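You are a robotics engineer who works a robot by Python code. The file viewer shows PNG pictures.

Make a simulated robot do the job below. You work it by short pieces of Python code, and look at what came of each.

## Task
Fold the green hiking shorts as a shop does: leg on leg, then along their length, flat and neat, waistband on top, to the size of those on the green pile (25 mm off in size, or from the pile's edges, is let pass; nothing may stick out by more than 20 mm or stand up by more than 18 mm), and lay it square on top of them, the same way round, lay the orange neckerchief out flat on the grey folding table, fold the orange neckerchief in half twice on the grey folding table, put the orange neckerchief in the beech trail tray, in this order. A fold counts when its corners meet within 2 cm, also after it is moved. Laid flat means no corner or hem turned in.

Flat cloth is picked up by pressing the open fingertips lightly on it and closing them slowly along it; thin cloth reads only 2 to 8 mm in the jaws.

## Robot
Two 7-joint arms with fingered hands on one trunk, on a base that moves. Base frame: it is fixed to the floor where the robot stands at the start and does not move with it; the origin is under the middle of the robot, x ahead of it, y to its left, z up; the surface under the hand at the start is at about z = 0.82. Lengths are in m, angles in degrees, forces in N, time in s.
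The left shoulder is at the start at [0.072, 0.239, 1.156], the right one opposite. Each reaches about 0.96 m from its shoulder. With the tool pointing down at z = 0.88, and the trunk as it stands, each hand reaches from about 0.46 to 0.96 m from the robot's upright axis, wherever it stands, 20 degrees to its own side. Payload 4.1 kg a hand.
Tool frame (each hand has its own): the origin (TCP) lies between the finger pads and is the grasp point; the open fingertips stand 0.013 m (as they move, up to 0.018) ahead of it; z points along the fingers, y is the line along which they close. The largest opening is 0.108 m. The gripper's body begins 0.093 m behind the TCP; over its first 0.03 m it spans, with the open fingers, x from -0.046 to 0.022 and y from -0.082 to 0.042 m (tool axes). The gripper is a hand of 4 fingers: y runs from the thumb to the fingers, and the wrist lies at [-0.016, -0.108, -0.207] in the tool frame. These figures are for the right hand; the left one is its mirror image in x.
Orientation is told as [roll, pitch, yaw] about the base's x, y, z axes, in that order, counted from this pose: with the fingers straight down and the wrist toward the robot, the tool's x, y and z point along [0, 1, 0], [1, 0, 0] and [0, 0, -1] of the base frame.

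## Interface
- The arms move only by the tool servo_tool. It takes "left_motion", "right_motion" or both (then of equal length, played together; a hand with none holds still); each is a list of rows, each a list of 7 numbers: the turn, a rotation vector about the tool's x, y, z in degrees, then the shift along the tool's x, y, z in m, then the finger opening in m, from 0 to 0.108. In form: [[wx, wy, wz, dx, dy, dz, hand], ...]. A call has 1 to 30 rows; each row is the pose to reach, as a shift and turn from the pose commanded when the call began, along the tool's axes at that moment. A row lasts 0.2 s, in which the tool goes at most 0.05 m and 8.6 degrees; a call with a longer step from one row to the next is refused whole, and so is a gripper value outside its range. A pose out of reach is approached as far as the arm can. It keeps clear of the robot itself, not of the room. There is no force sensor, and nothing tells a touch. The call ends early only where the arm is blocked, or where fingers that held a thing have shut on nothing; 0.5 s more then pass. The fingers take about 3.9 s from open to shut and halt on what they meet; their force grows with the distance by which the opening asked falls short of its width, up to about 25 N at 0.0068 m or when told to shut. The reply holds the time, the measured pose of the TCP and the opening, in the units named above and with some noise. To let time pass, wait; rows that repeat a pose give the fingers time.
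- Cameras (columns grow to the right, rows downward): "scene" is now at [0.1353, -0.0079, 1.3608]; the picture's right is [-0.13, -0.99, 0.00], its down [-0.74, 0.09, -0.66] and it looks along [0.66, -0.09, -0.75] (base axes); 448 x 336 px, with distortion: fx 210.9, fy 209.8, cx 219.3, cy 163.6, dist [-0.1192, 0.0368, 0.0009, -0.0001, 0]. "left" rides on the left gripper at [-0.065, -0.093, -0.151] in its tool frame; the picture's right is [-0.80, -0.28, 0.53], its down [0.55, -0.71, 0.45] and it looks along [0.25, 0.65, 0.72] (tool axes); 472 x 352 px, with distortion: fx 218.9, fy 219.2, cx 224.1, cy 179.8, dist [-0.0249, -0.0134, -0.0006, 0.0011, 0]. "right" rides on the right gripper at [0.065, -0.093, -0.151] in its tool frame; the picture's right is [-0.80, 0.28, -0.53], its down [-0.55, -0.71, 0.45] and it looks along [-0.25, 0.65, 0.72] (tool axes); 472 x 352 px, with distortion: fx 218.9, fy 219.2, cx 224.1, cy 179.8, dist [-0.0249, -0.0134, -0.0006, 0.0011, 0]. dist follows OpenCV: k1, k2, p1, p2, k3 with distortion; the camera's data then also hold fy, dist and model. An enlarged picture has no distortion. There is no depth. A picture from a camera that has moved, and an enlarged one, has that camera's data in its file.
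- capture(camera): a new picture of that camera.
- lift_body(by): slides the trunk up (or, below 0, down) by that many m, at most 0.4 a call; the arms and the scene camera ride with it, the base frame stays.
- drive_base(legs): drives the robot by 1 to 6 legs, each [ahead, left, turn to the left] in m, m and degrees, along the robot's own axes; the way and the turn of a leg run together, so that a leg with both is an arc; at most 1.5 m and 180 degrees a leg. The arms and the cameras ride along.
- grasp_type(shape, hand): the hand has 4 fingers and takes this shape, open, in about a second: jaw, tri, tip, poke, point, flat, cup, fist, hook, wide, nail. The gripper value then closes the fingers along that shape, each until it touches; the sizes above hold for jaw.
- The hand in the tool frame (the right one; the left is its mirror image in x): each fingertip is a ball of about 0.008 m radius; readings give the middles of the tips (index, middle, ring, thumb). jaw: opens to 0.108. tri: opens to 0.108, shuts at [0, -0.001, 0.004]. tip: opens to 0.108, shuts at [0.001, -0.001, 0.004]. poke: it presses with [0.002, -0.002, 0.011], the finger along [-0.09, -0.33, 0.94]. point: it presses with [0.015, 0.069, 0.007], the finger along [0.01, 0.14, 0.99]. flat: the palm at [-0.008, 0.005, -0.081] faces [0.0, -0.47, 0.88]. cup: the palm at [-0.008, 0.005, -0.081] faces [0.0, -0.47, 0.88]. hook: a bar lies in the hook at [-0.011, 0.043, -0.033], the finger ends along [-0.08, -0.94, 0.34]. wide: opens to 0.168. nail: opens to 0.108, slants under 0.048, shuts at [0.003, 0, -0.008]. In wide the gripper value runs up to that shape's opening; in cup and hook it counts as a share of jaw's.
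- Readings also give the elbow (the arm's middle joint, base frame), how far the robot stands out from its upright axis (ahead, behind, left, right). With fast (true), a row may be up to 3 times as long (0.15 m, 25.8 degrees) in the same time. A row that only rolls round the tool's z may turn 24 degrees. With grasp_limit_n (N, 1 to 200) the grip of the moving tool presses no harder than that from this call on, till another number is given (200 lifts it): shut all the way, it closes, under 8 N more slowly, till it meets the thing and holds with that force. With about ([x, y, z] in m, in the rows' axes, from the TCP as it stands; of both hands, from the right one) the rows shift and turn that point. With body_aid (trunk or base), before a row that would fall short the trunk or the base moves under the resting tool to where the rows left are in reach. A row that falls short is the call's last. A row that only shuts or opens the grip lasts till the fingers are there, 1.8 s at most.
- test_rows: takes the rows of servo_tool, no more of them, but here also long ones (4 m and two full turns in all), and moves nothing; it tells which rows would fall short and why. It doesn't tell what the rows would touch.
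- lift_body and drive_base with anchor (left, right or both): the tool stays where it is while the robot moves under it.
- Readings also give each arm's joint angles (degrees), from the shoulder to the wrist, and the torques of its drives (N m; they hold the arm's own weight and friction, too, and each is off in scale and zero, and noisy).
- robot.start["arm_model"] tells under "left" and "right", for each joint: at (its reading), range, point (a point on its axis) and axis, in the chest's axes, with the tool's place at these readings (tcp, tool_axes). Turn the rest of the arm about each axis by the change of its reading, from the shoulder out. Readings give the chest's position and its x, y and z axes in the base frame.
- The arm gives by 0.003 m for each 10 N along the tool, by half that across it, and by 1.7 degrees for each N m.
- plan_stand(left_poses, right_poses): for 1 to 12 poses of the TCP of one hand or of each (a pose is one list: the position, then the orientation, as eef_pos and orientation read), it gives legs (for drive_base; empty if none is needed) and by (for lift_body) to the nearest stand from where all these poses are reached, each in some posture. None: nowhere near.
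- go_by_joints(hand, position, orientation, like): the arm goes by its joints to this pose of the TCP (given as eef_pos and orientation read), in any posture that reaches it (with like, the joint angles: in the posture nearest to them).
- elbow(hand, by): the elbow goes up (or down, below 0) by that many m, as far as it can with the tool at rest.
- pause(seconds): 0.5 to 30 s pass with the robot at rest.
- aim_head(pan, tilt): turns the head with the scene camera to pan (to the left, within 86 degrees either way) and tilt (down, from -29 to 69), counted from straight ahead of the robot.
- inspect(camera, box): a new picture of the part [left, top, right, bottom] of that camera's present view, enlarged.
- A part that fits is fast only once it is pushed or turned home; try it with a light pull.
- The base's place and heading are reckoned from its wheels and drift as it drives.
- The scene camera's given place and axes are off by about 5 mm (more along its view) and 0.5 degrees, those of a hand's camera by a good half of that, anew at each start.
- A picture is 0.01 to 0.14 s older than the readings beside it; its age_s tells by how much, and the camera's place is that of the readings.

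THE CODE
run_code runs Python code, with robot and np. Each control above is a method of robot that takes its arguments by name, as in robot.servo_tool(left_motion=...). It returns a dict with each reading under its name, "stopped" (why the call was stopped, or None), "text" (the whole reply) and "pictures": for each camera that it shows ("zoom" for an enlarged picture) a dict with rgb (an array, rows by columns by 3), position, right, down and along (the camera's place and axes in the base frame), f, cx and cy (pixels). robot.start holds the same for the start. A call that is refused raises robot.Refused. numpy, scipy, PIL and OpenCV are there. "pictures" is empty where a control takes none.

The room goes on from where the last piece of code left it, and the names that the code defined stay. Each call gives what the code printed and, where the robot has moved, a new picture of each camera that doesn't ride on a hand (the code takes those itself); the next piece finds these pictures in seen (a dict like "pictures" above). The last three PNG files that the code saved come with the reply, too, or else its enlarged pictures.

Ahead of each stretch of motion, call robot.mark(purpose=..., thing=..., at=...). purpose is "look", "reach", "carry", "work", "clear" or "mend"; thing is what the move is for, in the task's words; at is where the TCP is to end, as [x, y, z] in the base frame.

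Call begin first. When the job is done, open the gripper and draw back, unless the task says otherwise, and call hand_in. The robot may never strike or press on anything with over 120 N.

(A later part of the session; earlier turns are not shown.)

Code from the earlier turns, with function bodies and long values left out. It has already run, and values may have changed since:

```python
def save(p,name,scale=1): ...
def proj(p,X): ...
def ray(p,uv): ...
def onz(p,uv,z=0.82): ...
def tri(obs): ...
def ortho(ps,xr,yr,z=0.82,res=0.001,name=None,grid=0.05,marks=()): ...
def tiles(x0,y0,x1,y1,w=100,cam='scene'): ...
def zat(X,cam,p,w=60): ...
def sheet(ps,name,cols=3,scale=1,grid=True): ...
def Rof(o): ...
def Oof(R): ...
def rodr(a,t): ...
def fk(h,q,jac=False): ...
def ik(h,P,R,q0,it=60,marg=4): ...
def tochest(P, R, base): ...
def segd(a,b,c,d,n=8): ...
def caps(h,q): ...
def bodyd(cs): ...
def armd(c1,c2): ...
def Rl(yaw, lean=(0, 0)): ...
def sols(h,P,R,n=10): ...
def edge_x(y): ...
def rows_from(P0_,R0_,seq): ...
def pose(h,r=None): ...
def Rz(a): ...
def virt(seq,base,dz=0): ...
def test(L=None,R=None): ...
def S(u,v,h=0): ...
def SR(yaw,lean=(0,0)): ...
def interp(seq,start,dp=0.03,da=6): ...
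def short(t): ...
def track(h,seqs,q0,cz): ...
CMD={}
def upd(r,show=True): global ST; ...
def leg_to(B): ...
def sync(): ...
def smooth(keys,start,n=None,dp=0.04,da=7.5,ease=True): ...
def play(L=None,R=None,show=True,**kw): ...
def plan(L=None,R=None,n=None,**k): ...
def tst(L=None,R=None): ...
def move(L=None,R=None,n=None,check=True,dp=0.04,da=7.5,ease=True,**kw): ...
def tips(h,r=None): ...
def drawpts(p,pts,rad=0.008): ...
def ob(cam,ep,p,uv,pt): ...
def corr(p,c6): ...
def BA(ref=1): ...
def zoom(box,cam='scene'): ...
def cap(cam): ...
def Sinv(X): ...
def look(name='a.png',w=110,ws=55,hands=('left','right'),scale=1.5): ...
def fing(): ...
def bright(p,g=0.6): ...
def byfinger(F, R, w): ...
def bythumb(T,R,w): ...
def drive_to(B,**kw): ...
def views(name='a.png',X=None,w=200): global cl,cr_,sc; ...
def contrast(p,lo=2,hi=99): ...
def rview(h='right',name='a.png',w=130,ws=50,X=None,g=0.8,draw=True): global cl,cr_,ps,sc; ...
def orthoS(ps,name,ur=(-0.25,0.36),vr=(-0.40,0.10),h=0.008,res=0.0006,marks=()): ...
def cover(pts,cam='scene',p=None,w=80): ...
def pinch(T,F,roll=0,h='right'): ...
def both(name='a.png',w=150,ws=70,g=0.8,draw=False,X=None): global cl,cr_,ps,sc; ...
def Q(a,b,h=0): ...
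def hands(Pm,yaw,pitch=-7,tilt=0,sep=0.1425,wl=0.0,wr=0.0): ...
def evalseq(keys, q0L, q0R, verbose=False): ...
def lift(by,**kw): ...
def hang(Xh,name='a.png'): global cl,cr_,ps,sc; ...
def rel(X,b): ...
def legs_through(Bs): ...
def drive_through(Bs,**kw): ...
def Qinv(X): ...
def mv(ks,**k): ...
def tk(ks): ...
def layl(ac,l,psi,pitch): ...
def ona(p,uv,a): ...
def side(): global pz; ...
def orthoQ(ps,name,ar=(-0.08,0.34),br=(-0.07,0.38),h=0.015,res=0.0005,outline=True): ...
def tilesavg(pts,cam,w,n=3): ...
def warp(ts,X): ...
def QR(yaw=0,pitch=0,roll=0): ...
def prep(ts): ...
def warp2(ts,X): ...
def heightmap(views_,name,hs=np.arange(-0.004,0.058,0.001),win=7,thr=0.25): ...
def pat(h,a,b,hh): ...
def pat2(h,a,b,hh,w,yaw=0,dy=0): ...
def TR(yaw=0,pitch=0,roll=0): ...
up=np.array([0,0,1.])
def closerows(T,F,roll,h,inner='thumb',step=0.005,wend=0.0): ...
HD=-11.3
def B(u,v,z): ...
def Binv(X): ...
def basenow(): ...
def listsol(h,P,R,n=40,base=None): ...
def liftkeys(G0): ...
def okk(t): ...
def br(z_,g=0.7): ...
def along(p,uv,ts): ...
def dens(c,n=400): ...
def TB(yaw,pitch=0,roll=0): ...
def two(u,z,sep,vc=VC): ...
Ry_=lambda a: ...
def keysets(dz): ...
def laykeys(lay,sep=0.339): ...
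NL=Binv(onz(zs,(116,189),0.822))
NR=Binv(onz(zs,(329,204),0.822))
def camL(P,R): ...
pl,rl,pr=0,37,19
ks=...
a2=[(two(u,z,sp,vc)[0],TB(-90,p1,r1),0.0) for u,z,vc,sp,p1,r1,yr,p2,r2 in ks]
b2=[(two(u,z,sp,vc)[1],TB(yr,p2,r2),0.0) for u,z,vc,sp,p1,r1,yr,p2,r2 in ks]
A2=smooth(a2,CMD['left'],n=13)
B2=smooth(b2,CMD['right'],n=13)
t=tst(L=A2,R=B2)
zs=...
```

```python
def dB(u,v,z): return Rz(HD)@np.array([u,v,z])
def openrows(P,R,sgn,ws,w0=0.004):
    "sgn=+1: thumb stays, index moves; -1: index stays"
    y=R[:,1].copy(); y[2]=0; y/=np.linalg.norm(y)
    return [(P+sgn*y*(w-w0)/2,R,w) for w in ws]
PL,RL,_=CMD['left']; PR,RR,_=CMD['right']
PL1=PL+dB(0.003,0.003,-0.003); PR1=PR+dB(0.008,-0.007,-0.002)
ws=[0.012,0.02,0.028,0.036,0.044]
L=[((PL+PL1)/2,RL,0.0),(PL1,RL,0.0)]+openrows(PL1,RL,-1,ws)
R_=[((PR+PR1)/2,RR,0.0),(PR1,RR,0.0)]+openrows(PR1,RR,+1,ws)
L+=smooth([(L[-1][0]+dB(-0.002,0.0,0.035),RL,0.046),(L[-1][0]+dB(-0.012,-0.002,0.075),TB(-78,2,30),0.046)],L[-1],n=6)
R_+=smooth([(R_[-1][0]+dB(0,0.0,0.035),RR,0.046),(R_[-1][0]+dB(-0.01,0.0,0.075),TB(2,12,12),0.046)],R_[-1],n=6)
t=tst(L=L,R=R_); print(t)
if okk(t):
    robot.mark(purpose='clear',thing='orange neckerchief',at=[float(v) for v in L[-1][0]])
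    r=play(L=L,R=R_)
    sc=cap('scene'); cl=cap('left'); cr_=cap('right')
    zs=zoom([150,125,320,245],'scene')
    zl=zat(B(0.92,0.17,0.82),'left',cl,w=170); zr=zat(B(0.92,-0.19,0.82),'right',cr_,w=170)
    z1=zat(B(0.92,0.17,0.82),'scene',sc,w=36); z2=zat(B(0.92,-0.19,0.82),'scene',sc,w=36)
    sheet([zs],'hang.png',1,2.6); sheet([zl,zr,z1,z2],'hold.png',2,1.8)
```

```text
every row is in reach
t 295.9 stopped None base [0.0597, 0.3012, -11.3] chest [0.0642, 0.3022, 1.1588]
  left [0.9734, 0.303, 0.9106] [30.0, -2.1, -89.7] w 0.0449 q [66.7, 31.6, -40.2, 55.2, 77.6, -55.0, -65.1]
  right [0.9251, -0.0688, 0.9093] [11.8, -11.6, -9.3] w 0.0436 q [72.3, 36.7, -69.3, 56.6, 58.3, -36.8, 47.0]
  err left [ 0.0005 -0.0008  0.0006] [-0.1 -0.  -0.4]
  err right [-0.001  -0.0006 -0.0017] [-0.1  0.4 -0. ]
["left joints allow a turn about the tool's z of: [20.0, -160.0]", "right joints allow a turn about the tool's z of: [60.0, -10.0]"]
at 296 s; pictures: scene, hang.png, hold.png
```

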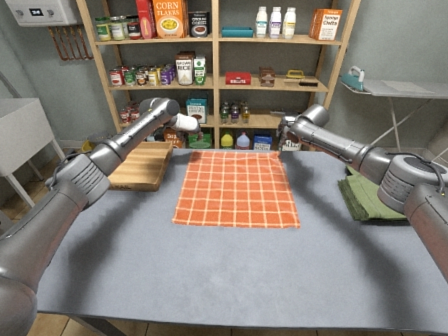

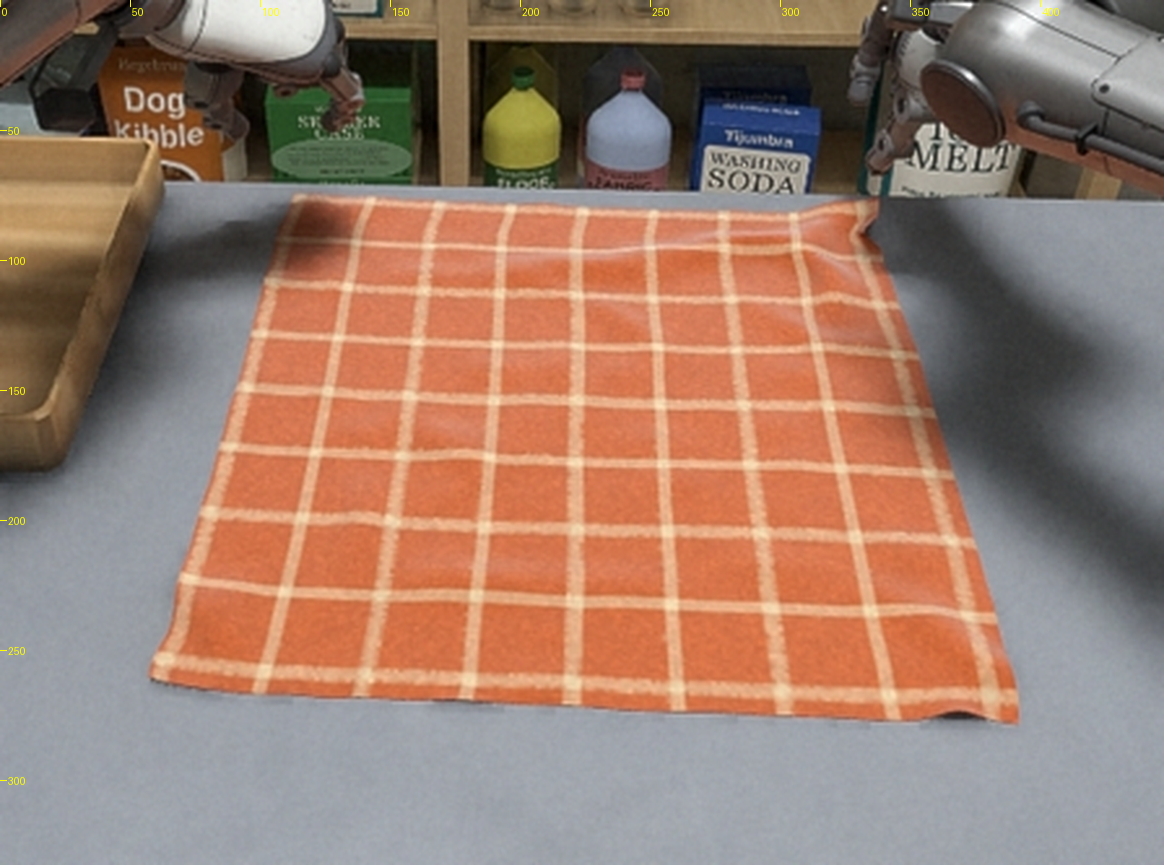

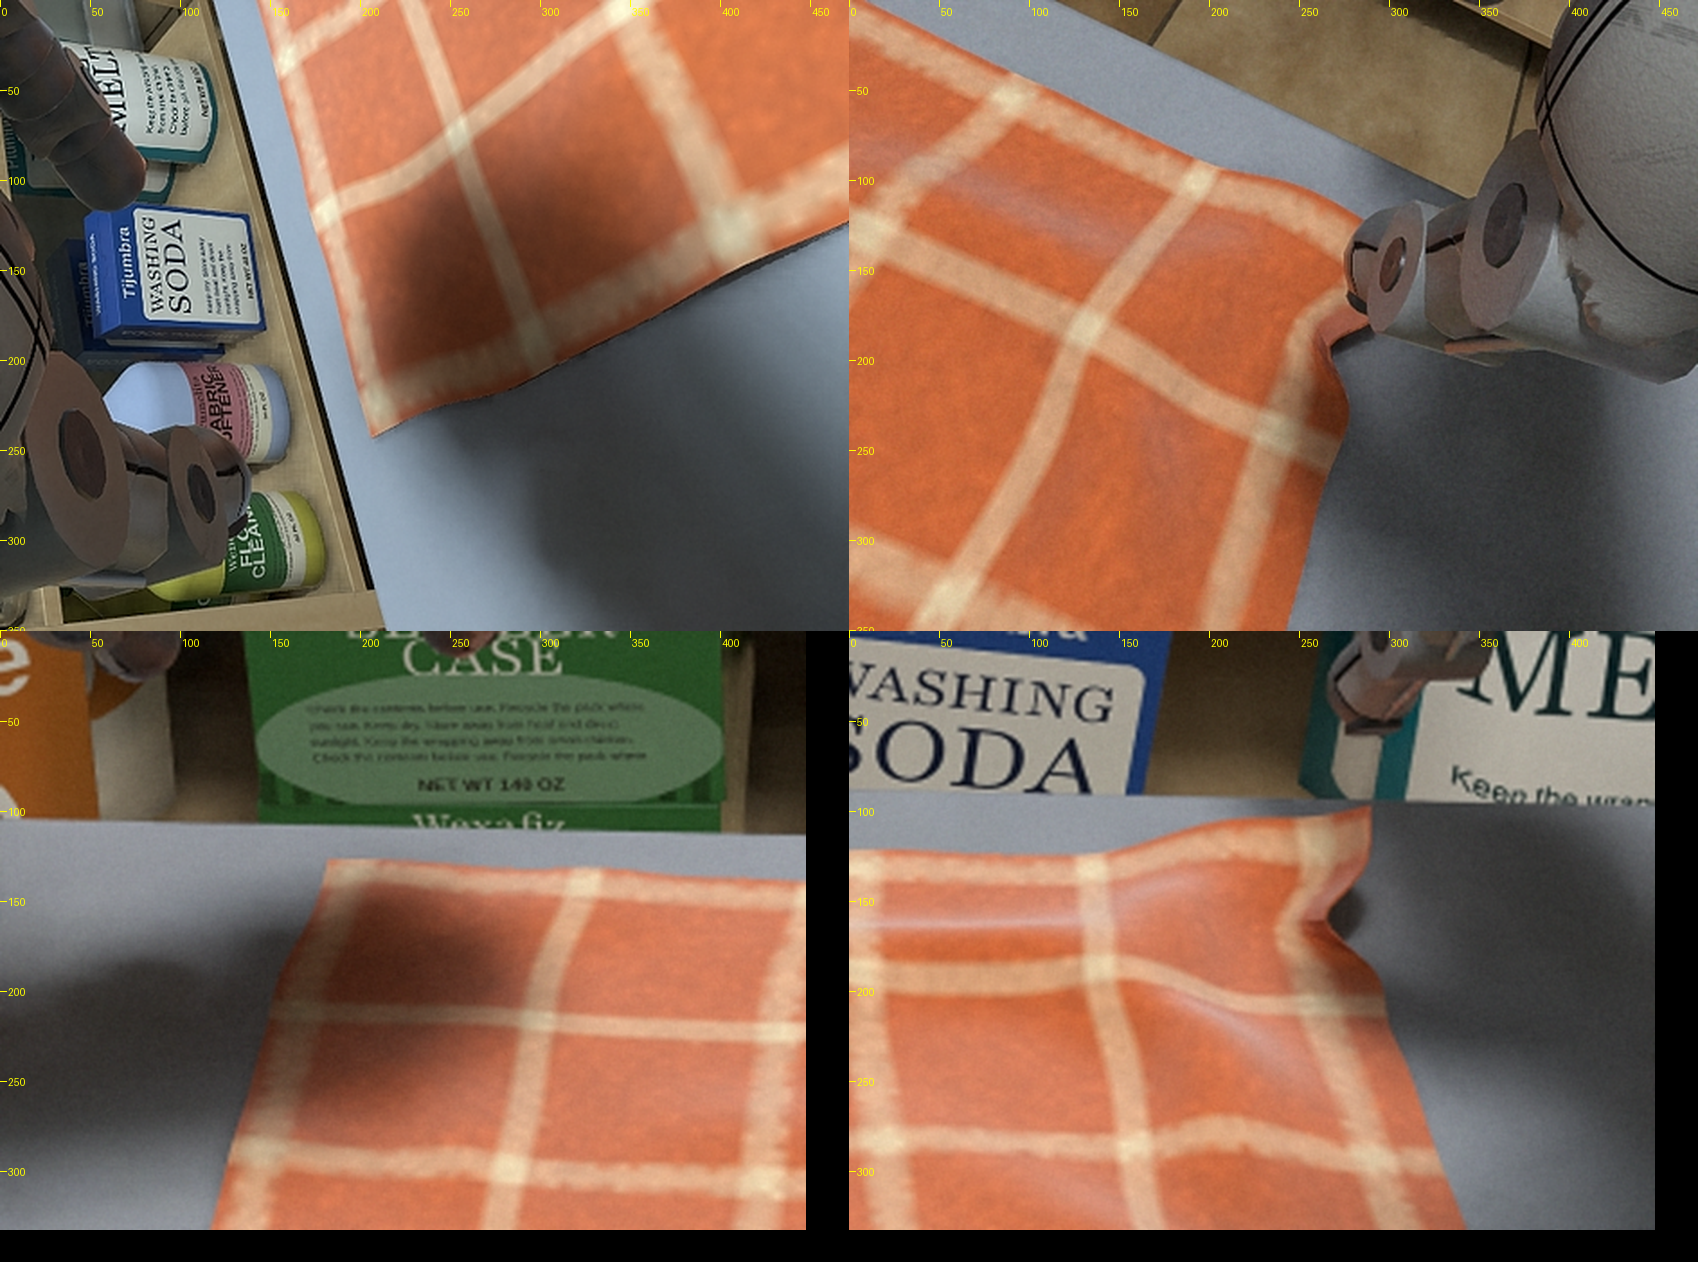

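```python
zr2=zat(B(0.915,-0.20,0.825),'right',cr_,w=80); z2=zat(B(0.915,-0.20,0.825),'scene',sc,w=18)
sheet([zr2,z2],'hold.png',2,2)
def orthoB(ps,ur,vr,z=0.822,res=0.0005,name='o.png',grid=0.05,marks=()):
    # orthographic map in the B frame: re-express the cameras in B
    qs=[]
    for p in ps:
        q=dict(p); q['position']=Binv(p['position'])
        for k in('right','down','along'): q[k]=Rz(-HD)@np.array(p[k])
        qs.append(q)
    return ortho(qs,ur,vr,z=z,res=res,name=name,grid=grid,marks=marks)
ps=tiles(160,140,312,238,w=60,cam='scene')
o=orthoB(ps,(0.50,0.98),(-0.26,0.24),res=0.00045,name='o.png',grid=0.02)
```

```text
at 296 s; pictures: hold.png, o.png
```

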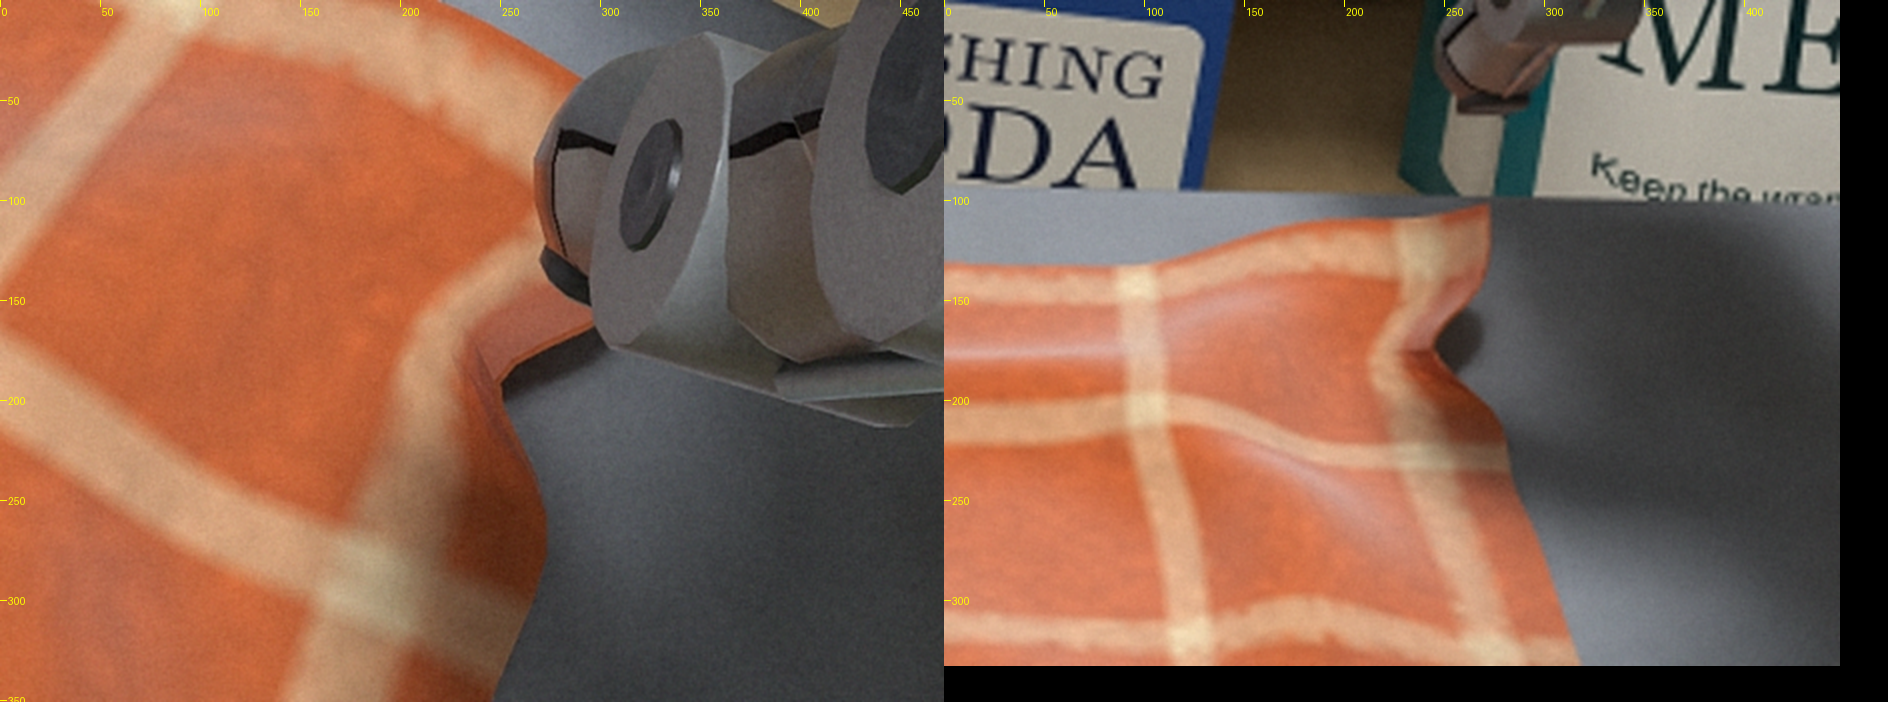

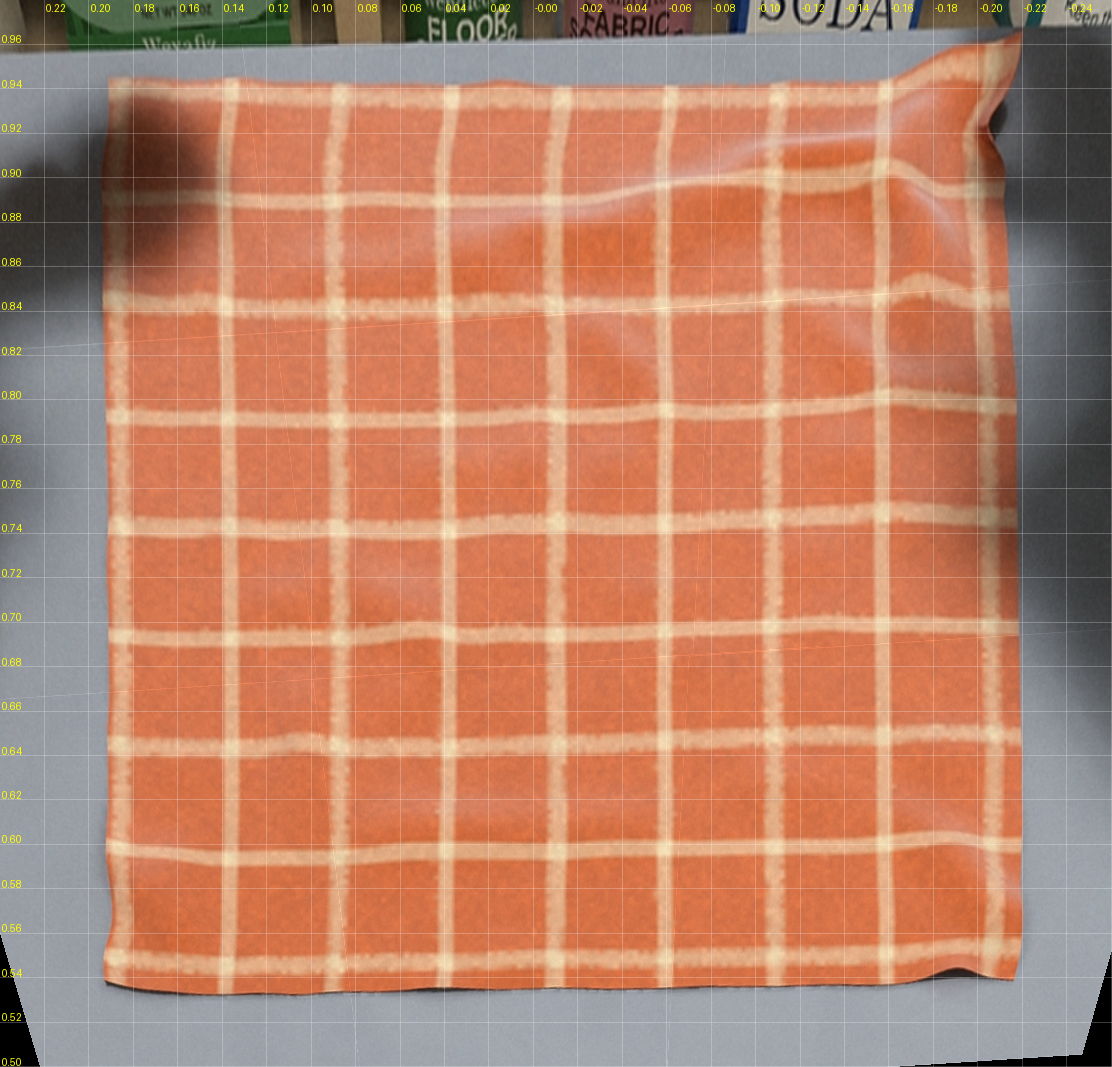

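```python
for nm,a,b in [('kink',(246,174),(250,191)),('x(2,1)',(236,228),(187,290)),('x(1,2)',(95,141),(80,8)),('stripe kink',(221,180),(215,185))]:
    X,e=tri([(z2,a),(zr2,b)]); print(nm,Binv(X).round(4),np.round(e,1).tolist())
for z_ in (0.825,0.83,0.835,0.84): print(z_,Binv(onz(z2,(272,102),z_)).round(4), proj(zr2,onz(z2,(272,102),z_)).round())
X,e=tri([(zs,(306,97)),(zr,(132,184))]); print('x22',Binv(X).round(4),e)
X,e=tri([(zs,(278,96)),(zr,(15,130))]); print('x23',Binv(X).round(4),e)
print([Binv(t_).round(3) for t_ in tips('right')])
```

```text
kink [ 0.9102 -0.2014  0.8316] [[0.4, 0.1], [-0.5, -0.4]]
x(2,1) [ 0.8944 -0.1982  0.8216] [[2.2, 0.3], [-3.0, -2.4]]
x(1,2) [ 0.9313 -0.1575  0.8269] [[3.0, 1.5], [-3.2, -4.5]]
stripe kink [ 0.91   -0.1947  0.8289] [[2.8, 0.5], [-3.7, -3.2]]
0.825 [ 0.9611 -0.2188  0.825 ] [390.  25.]
0.83 [ 0.9538 -0.2168  0.83  ] [382.  37.]
0.835 [ 0.9465 -0.2147  0.835 ] [373.  50.]
0.84 [ 0.9392 -0.2127  0.84  ] [364.  63.]
x22 [ 0.8946 -0.1542  0.8242] [array([0., 0.]), array([-0. , -0.1])]
x23 [ 0.8946 -0.1068  0.8236] [array([0.4, 0.3]), array([-0.9, -1.8])]
[array([ 0.952, -0.191,  0.912]), array([ 0.908, -0.213,  0.956]), array([ 0.904, -0.233,  0.96 ]), array([ 0.891, -0.197,  0.9  ])]
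at 296 s; pictures: none, as the robot has not moved
```

```python
print('far-left corner by left cam',Binv(onz(zl,(207,241),0.822)).round(4))
def pinchB(T,F,roll,h): return pinch(B(*T),B(*F),roll,h)
GR=pinchB((0.859,-0.196,0.8295),(0.921,-0.201,0.8255),8,'right')
GL=pinchB((0.872,0.166,0.8265),(0.934,0.166,0.8265),8,'left')
R_=smooth([(GR[0]+up*0.03,GR[1],GR[2]),GR],CMD['right'],n=7)+[GR,GR]
GR2=pinchB((0.868,-0.191,0.8265),(0.930,-0.191,0.8265),8,'right')
R_+=smooth([(GR[0]+up*0.02,GR[1],GR[2]),(GR2[0]+up*0.05,GR2[1],GR2[2])],GR,n=5)
L=smooth([(GL[0]+up*0.05,GL[1],GL[2])],CMD['left'],n=len(R_))
t=tst(L=L,R=R_); print(t)
if okk(t):
    robot.mark(purpose='work',thing='orange neckerchief',at=[float(v) for v in GR[0]])
    r=play(L=L,R=R_)
    sc=cap('scene'); cl=cap('left'); cr_=cap('right')
    zl=zat(B(0.915,0.17,0.82),'left',cl,w=130); zr=zat(B(0.915,-0.195,0.82),'right',cr_,w=130)
    z1=zat(B(0.92,0.17,0.82),'scene',sc,w=30); z2=zat(B(0.92,-0.19,0.82),'scene',sc,w=30)
    sheet([zl,zr,z1,z2],'hold.png',2,1.8)
```

```text
far-left corner by left cam [0.9438 0.1904 0.822 ]
every row is in reach
t 299.3 stopped None base [0.0597, 0.3012, -11.3] chest [0.0641, 0.302, 1.1595]
  left [0.979, 0.2856, 0.8796] [-8.0, -0.1, -11.4] w 0.0479 q [68.4, 19.8, -36.8, 42.5, 41.3, -59.1, 30.0]
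  right [0.9035, -0.0632, 0.8777] [8.1, 0.1, -11.6] w 0.0498 q [75.0, 32.5, -71.3, 50.4, 66.6, -47.8, 42.3]
  err left [ 0.0014 -0.0009 -0.    ] [-0.  -0.1 -0.1]
  err right [-0.0005 -0.0015 -0.0019] [ 0.1  0.1 -0.3]
["left joints allow a turn about the tool's z of: [20.0, -30.0]", "right joints allow a turn about the tool's z of: [40.0, -20.0]"]
at 299 s; pictures: scene, hold.png
```

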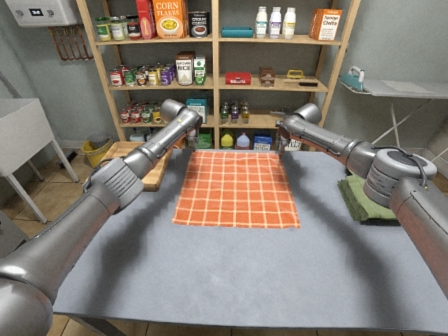

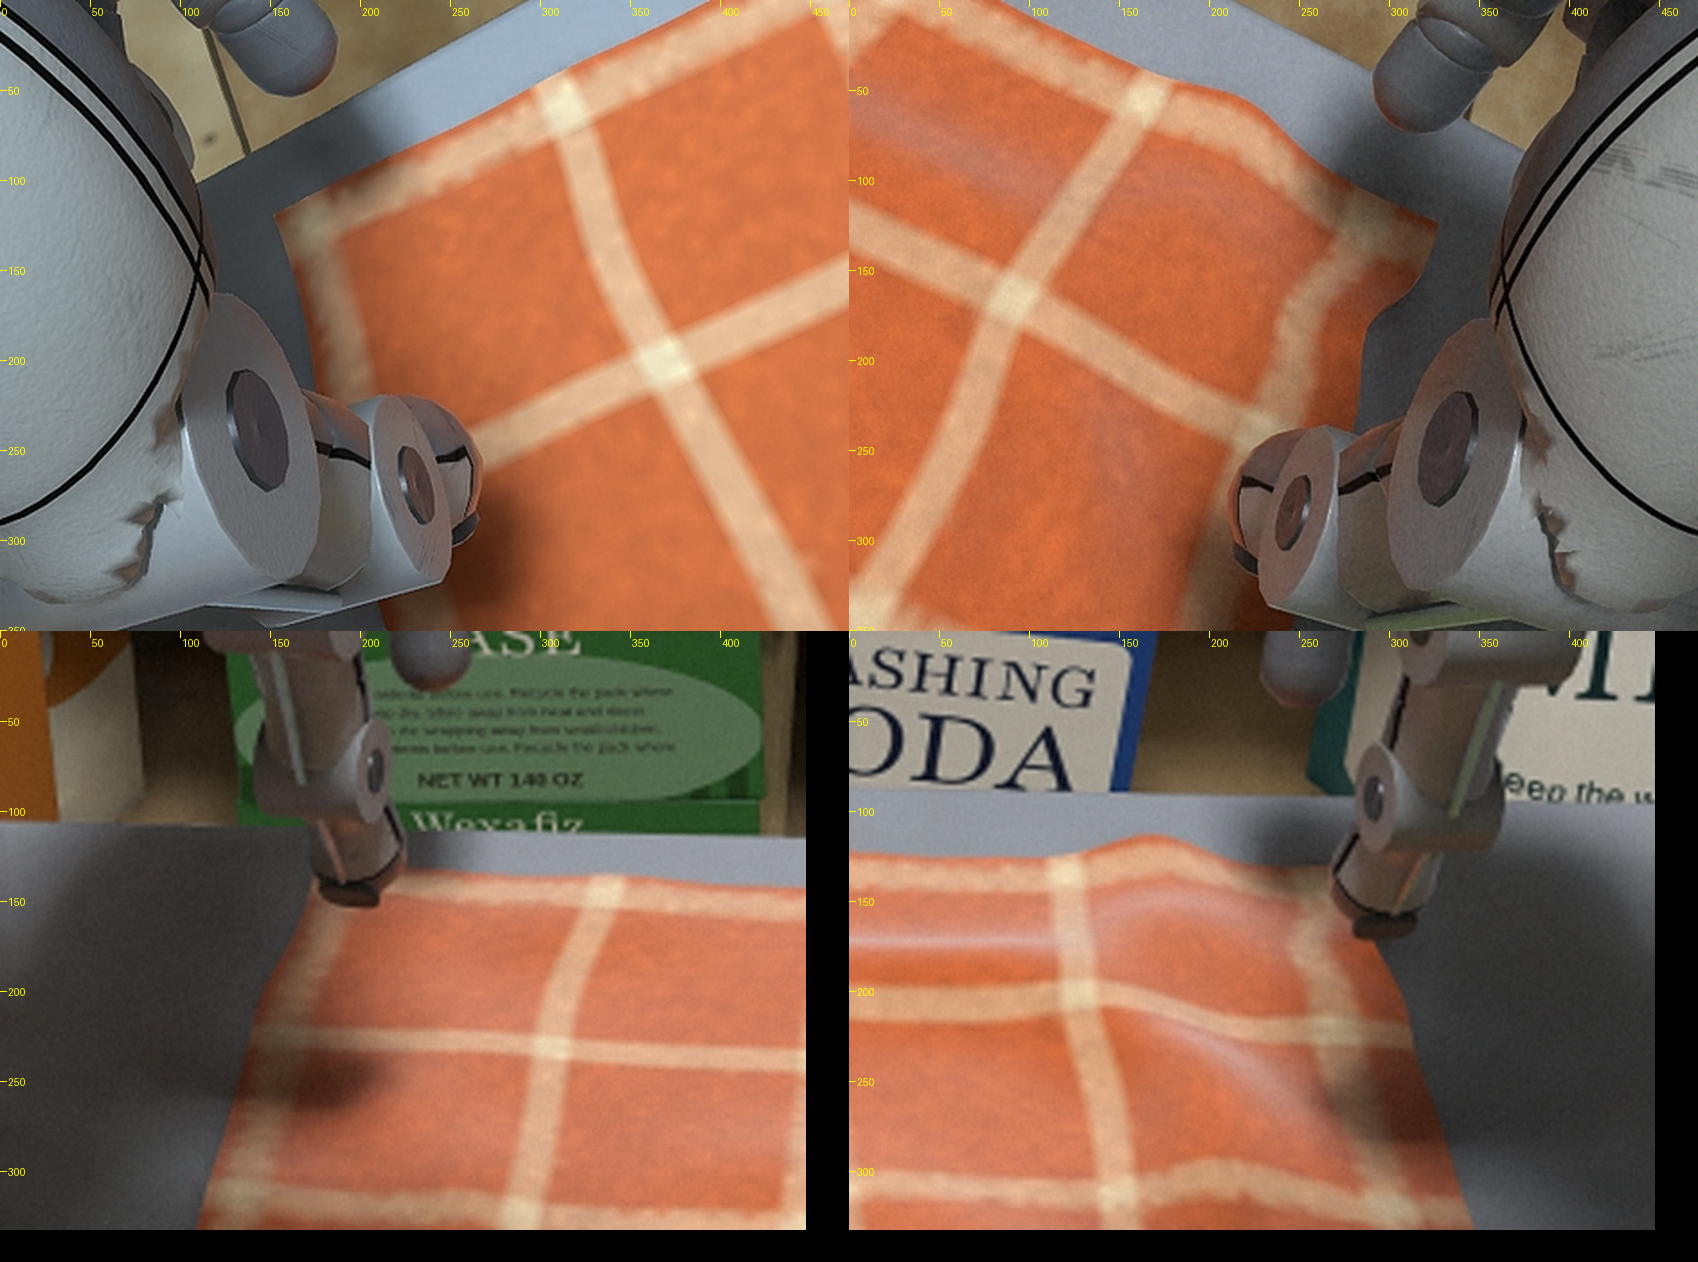

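```python
r=robot.pause(seconds=1.5); upd(r,False)
FLc=Binv(onz(zl,(152,119),0.822)); FRc=Binv(onz(zr,(328,123),0.823)); print(FLc.round(4),FRc.round(4))
print('L edge', Binv(onz(zl,(300,46),0.822)).round(4),'R edge',Binv(onz(zr,(170,43),0.824)).round(4),Binv(onz(zr,(280,106),0.823)).round(4), Binv(onz(zr,(283,235),0.822)).round(4))
print([Binv(t_).round(4) for t_ in tips('left')[[0,3]]],[Binv(t_).round(4) for t_ in tips('right')[[0,3]]])
sc=cap('scene')
z3=zat(B(0.54,0.185,0.82),'scene',sc,w=24); z4=zat(B(0.54,-0.21,0.82),'scene',sc,w=24)
sheet([z3,z4],'hold.png',2,1.8)
```

```text
[0.9449 0.19   0.822 ] [ 0.9446 -0.2159  0.823 ]
L edge [0.9435 0.1364 0.822 ] R edge [ 0.943  -0.1573  0.824 ] [ 0.9418 -0.1985  0.823 ] [ 0.9028 -0.2133  0.822 ]
[array([0.9367, 0.1642, 0.8759]), array([0.8733, 0.1676, 0.8758])] [array([ 0.9309, -0.1917,  0.8738]), array([ 0.8657, -0.1942,  0.8734])]
at 301 s; pictures: scene, hold.png
```

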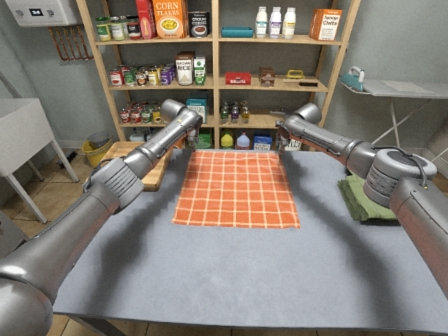

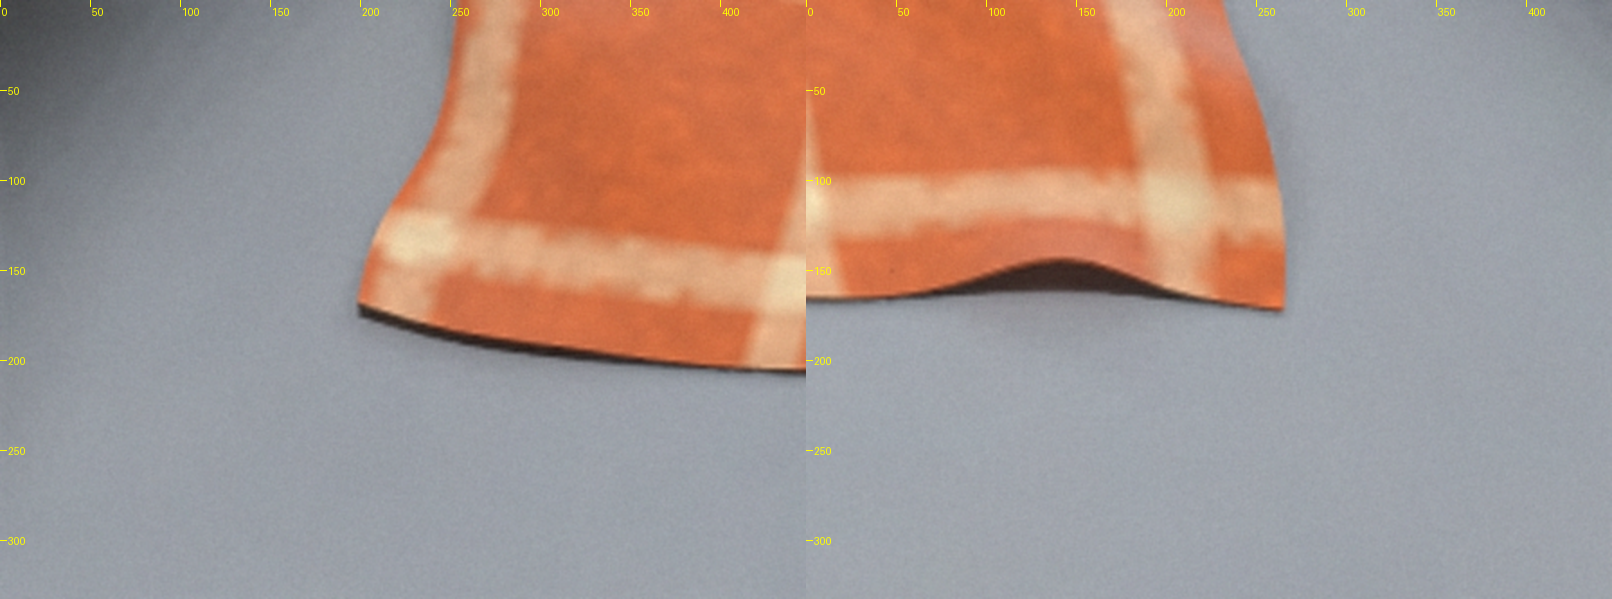

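```python
TLf,FLf=B(0.869,0.1665,0.8265),B(0.932,0.1665,0.8268)
TRf,FRf=B(0.869,-0.190,0.8283),B(0.932,-0.190,0.8286)
GL=pinch(TLf,FLf,8,'left'); GR=pinch(TRf,FRf,8,'right')
L=smooth([GL],CMD['left'],n=5)+[GL]+closerows(TLf,FLf,8,'left'); R_=smooth([GR],CMD['right'],n=5)+[GR]+closerows(TRf,FRf,8,'right')
L+=[L[-1]]; R_+=[R_[-1]]
t=tst(L=L,R=R_); print(len(L),t)
def holdviews(name='hold.png',w=110,ws=30,g=0.8):
    global sc,cl,cr_,zl,zr,z1,z2
    sc=cap('scene'); cl=cap('left'); cr_=cap('right')
    zl=zat(pose('left')[0],'left',cl,w=w); zr=zat(pose('right')[0],'right',cr_,w=w)
    z1=zat(pose('left')[0],'scene',sc,w=ws); z2=zat(pose('right')[0],'scene',sc,w=ws)
    sheet([br(zl,g),br(zr,g),br(z1,g),br(z2,g)],name,2,1.8)
if okk(t):
    robot.mark(purpose='reach',thing='orange neckerchief',at=[float(v) for v in GL[0]])
    r=play(L=L,R=R_)
    print([Binv(t_).round(4) for t_ in tips('left')[[0,3]]],[Binv(t_).round(4) for t_ in tips('right')[[0,3]]])
    holdviews()
```

```text
17 every row is in reach
t 304.6 stopped None base [0.0597, 0.3012, -11.3] chest [0.0629, 0.3022, 1.1585]
  left [0.9512, 0.2921, 0.8315] [-8.0, -0.3, -11.5] w 0.0106 q [60.6, 22.2, -39.0, 53.1, 38.0, -58.9, 35.7]
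  right [0.8796, -0.0571, 0.8315] [8.1, 0.0, -11.6] w 0.0106 q [69.5, 34.5, -71.3, 57.7, 59.2, -46.1, 49.2]
  err left [ 0.0002 -0.0002  0.0017] [-0.  -0.  -0.2]
  err right [-0.0017 -0.0009 -0.0001] [ 0.2  0.2 -0.3]
["left joints allow a turn about the tool's z of: [30.0, -50.0]", "right joints allow a turn about the tool's z of: [50.0, -20.0]"]
[array([0.883 , 0.1626, 0.8295]), array([0.8674, 0.1654, 0.8308])] [array([ 0.8816, -0.1889,  0.8289]), array([ 0.8657, -0.1899,  0.8307])]
at 305 s; pictures: scene, hold.png
```

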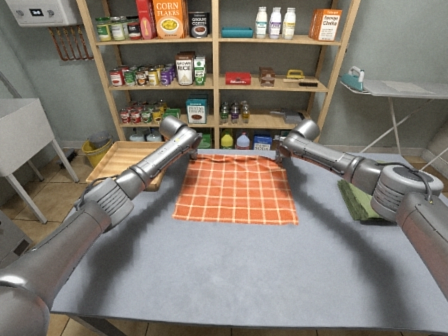

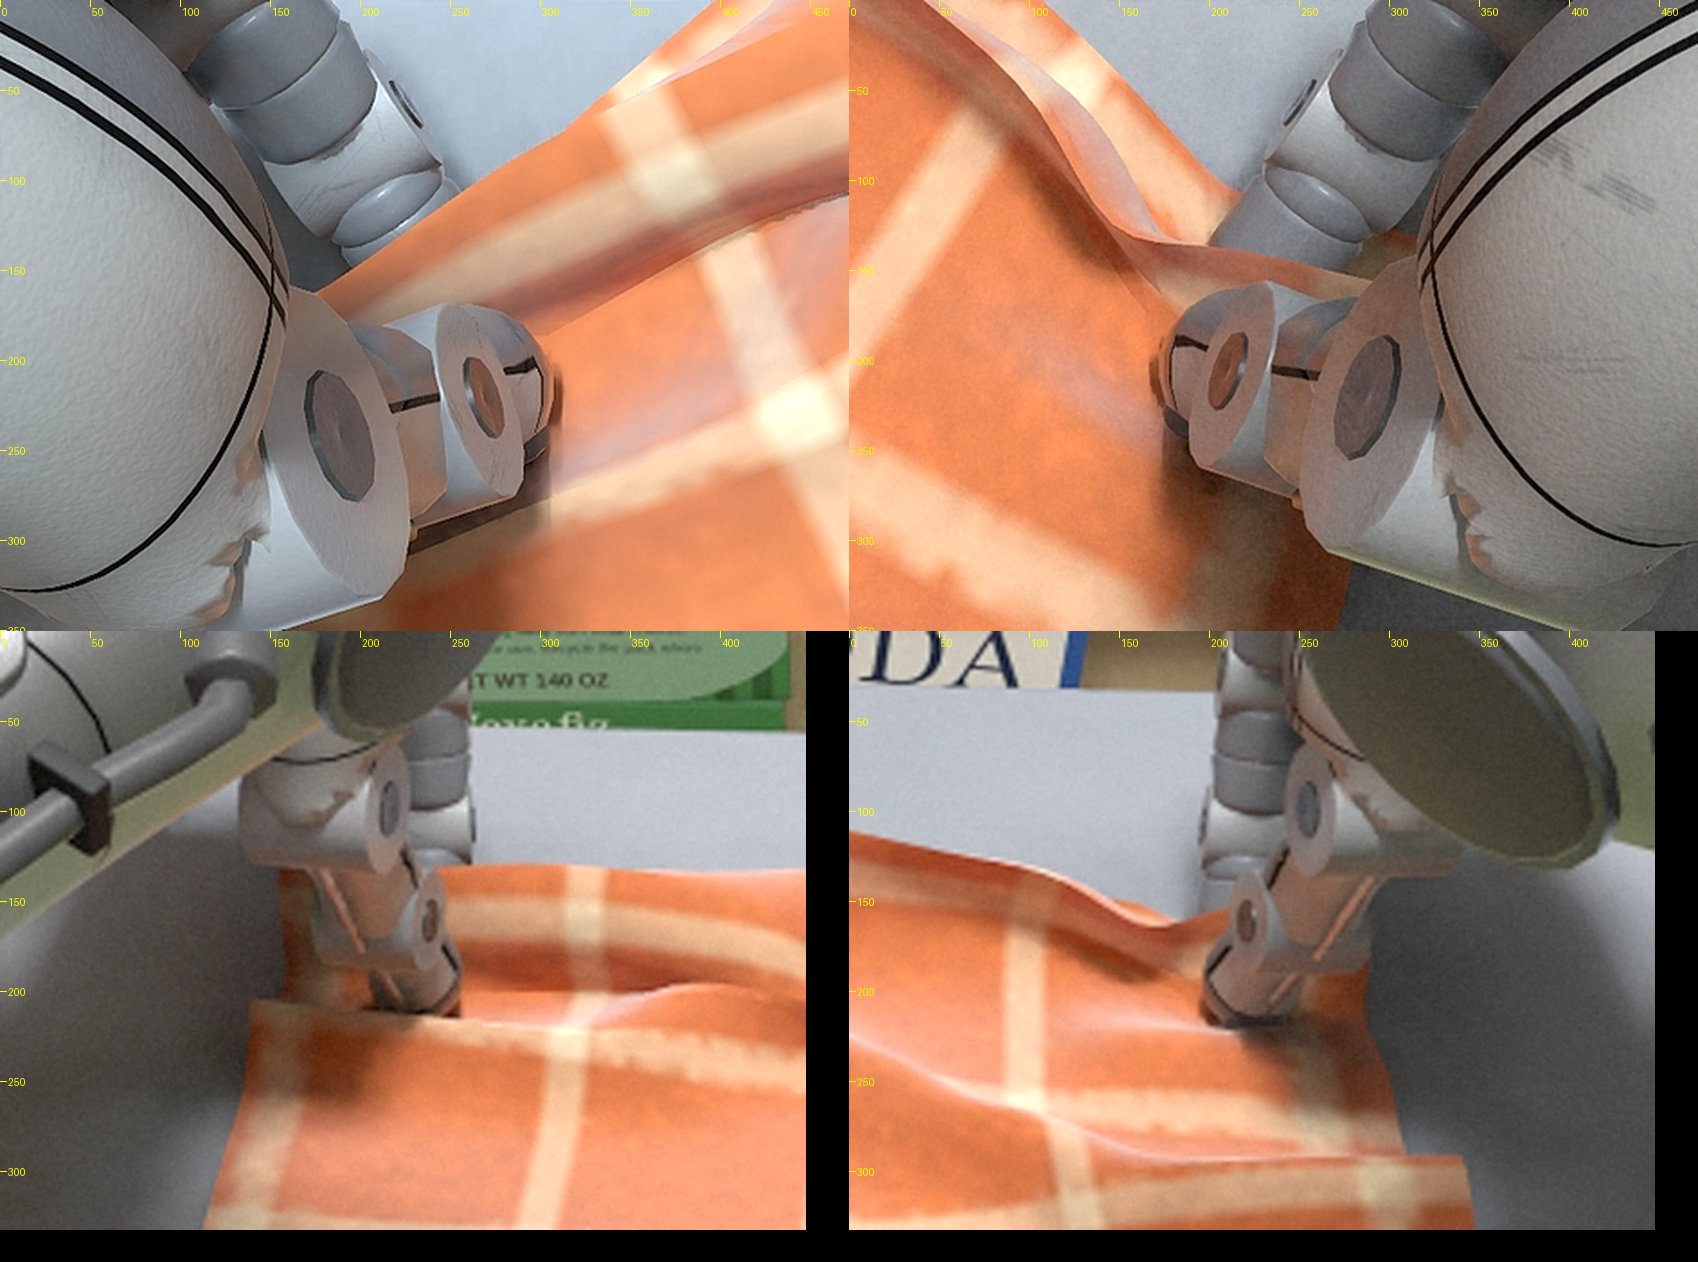

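```python
XR=pose('right')[0]
za=zat(XR+up*0.005,'right',cr_,w=70); zb=zat(XR+up*0.005,'scene',sc,w=12)
sheet([br(za,0.8),br(zb,0.8)],'hold.png',2,2)
pc=tips('right')[[0,3]].mean(0)
for dz_,du in [(0,0),(0.005,0),(0.01,0),(0.015,0),(0.005,0.003),(0.01,0.006)]:
    X=pc+up*dz_+dB(du,0,0); print(dz_,du,proj(za,X).round(),proj(zb,X).round())
ps=tiles(160,140,312,238,w=60,cam='scene')
o=orthoB(ps,(0.50,0.98),(-0.26,0.24),res=0.00045,name='o.png',grid=0.02)
```

```text
0 0 [210. 197.] [224. 190.]
0.005 0 [226. 183.] [226. 177.]
0.01 0 [242. 167.] [229. 165.]
0.015 0 [259. 151.] [232. 152.]
0.005 0.003 [232. 163.] [225. 172.]
0.01 0.006 [255. 128.] [226. 153.]
at 305 s; pictures: hold.png, o.png
```

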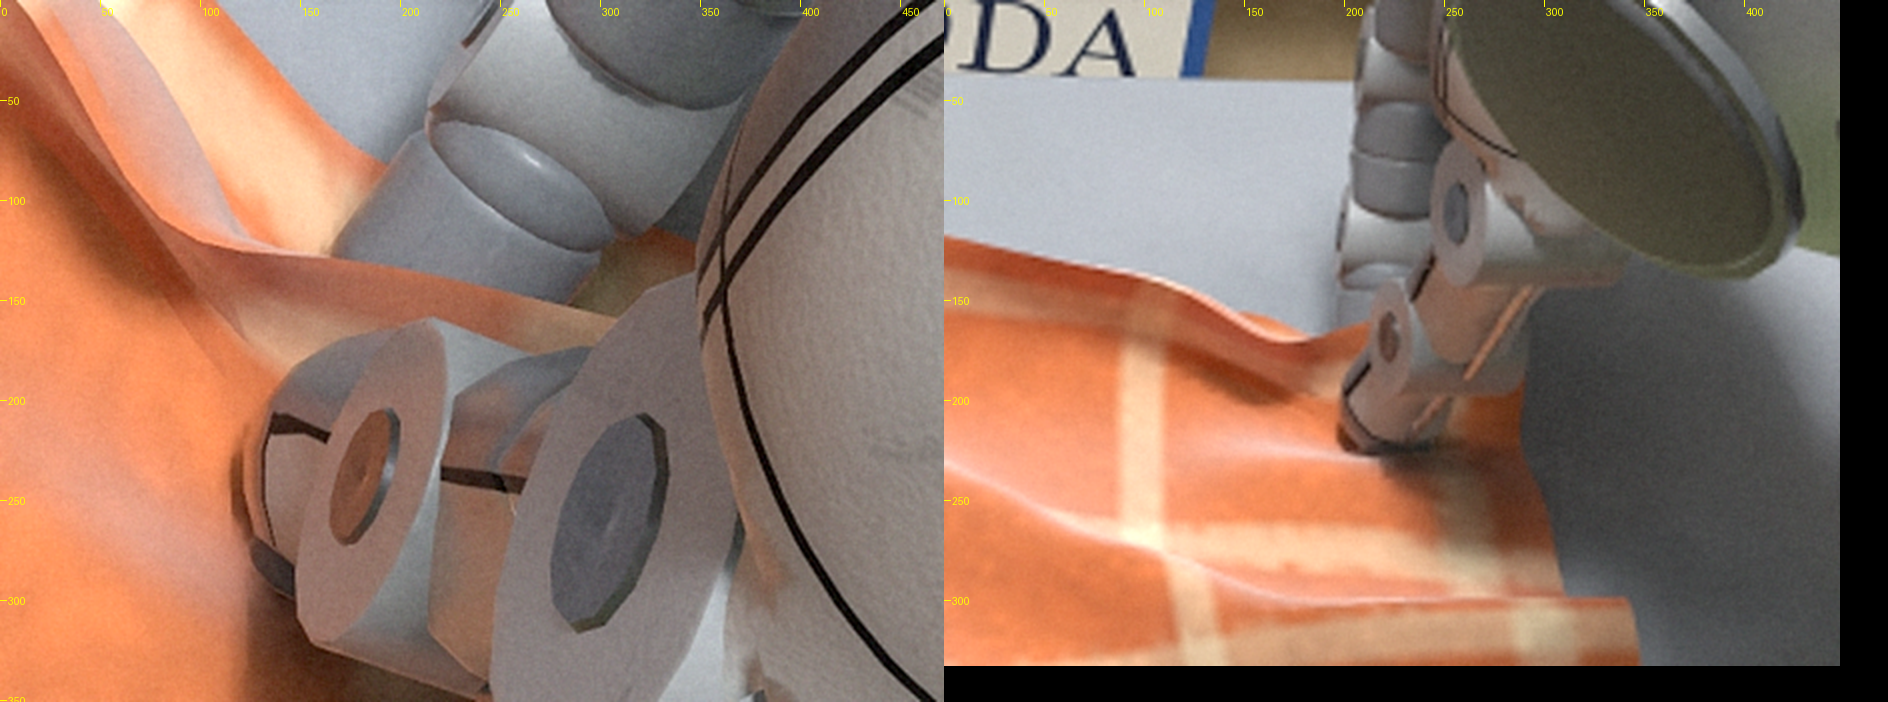

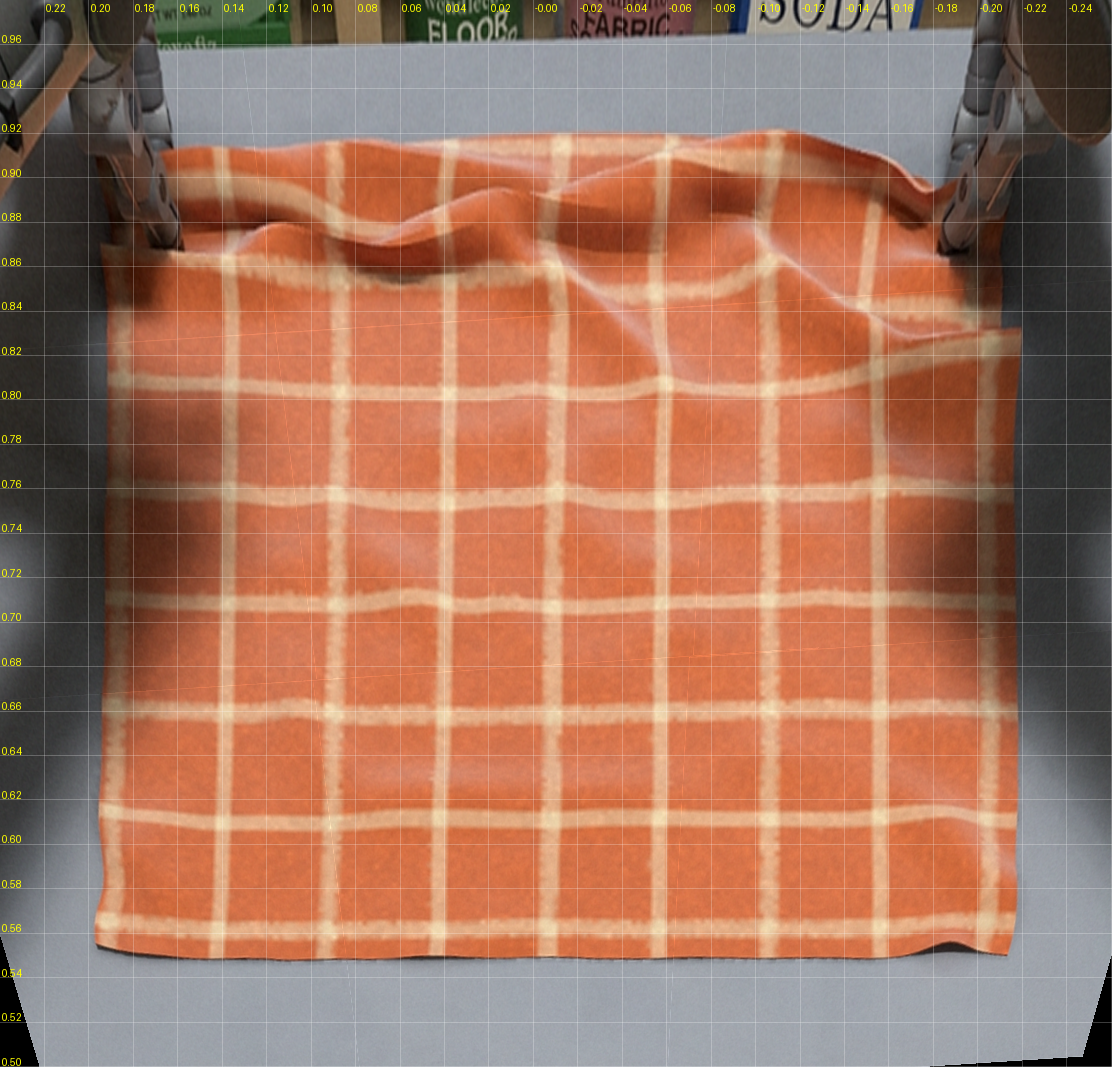

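```python
RLf=CMD['left'][1]; RRf=CMD['right'][1]
path=[(0.873,0.028),(0.862,0.07),(0.828,0.118),(0.79,0.146),(0.752,0.154),(0.70,0.134),(0.655,0.092),(0.628,0.055)]
vl0=Binv(CMD['left'][0])[1]; vr0=Binv(CMD['right'][0])[1]; print(vl0,vr0)
kL=[];kR=[]
for i,(u,h) in enumerate(path):
    f=min(1,(i+1)/6)
    kL.append((B(u,vl0+f*0.005,0.8235+h),RLf,0.0)); kR.append((B(u+0.001,vr0+f*0.004,0.8245+h),RRf,0.0))
L=smooth(kL,CMD['left'],n=22); R_=smooth(kR,CMD['right'],n=22)
t=tst(L=L,R=R_); print(t)
if okk(t):
    robot.mark(purpose='work',thing='orange neckerchief',at=[float(v) for v in B(0.607,0.17,0.84)])
    r=play(L=L,R=R_)
    holdviews(w=170,ws=45)
    zs=zoom([150,135,320,255],'scene'); sheet([zs],'hang.png',1,2.6)
```

```text
0.16592725123413868 -0.1894272512341387
every row is in reach
t 310.5 stopped None base [0.0597, 0.3012, -11.3] chest [0.062, 0.3023, 1.1585]
  left [0.7107, 0.3454, 0.8781] [-7.9, -0.3, -11.5] w 0.0069 q [34.2, 36.8, -33.5, 120.4, 28.1, -90.8, 57.4]
  right [0.639, -0.0045, 0.8791] [8.0, -0.1, -11.2] w 0.005 q [57.6, 62.9, -70.8, 123.1, 37.6, -65.9, 85.3]
  err left [ 0.0017 -0.0004 -0.0004] [ 0.1 -0.  -0.2]
  err right [-0.0012 -0.0006 -0.0004] [0.  0.2 0.1]
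["left joints allow a turn about the tool's z of: [230.0, -40.0]", "right joints allow a turn about the tool's z of: [100.0, -50.0]"]
at 311 s; pictures: scene, hold.png, hang.png
```

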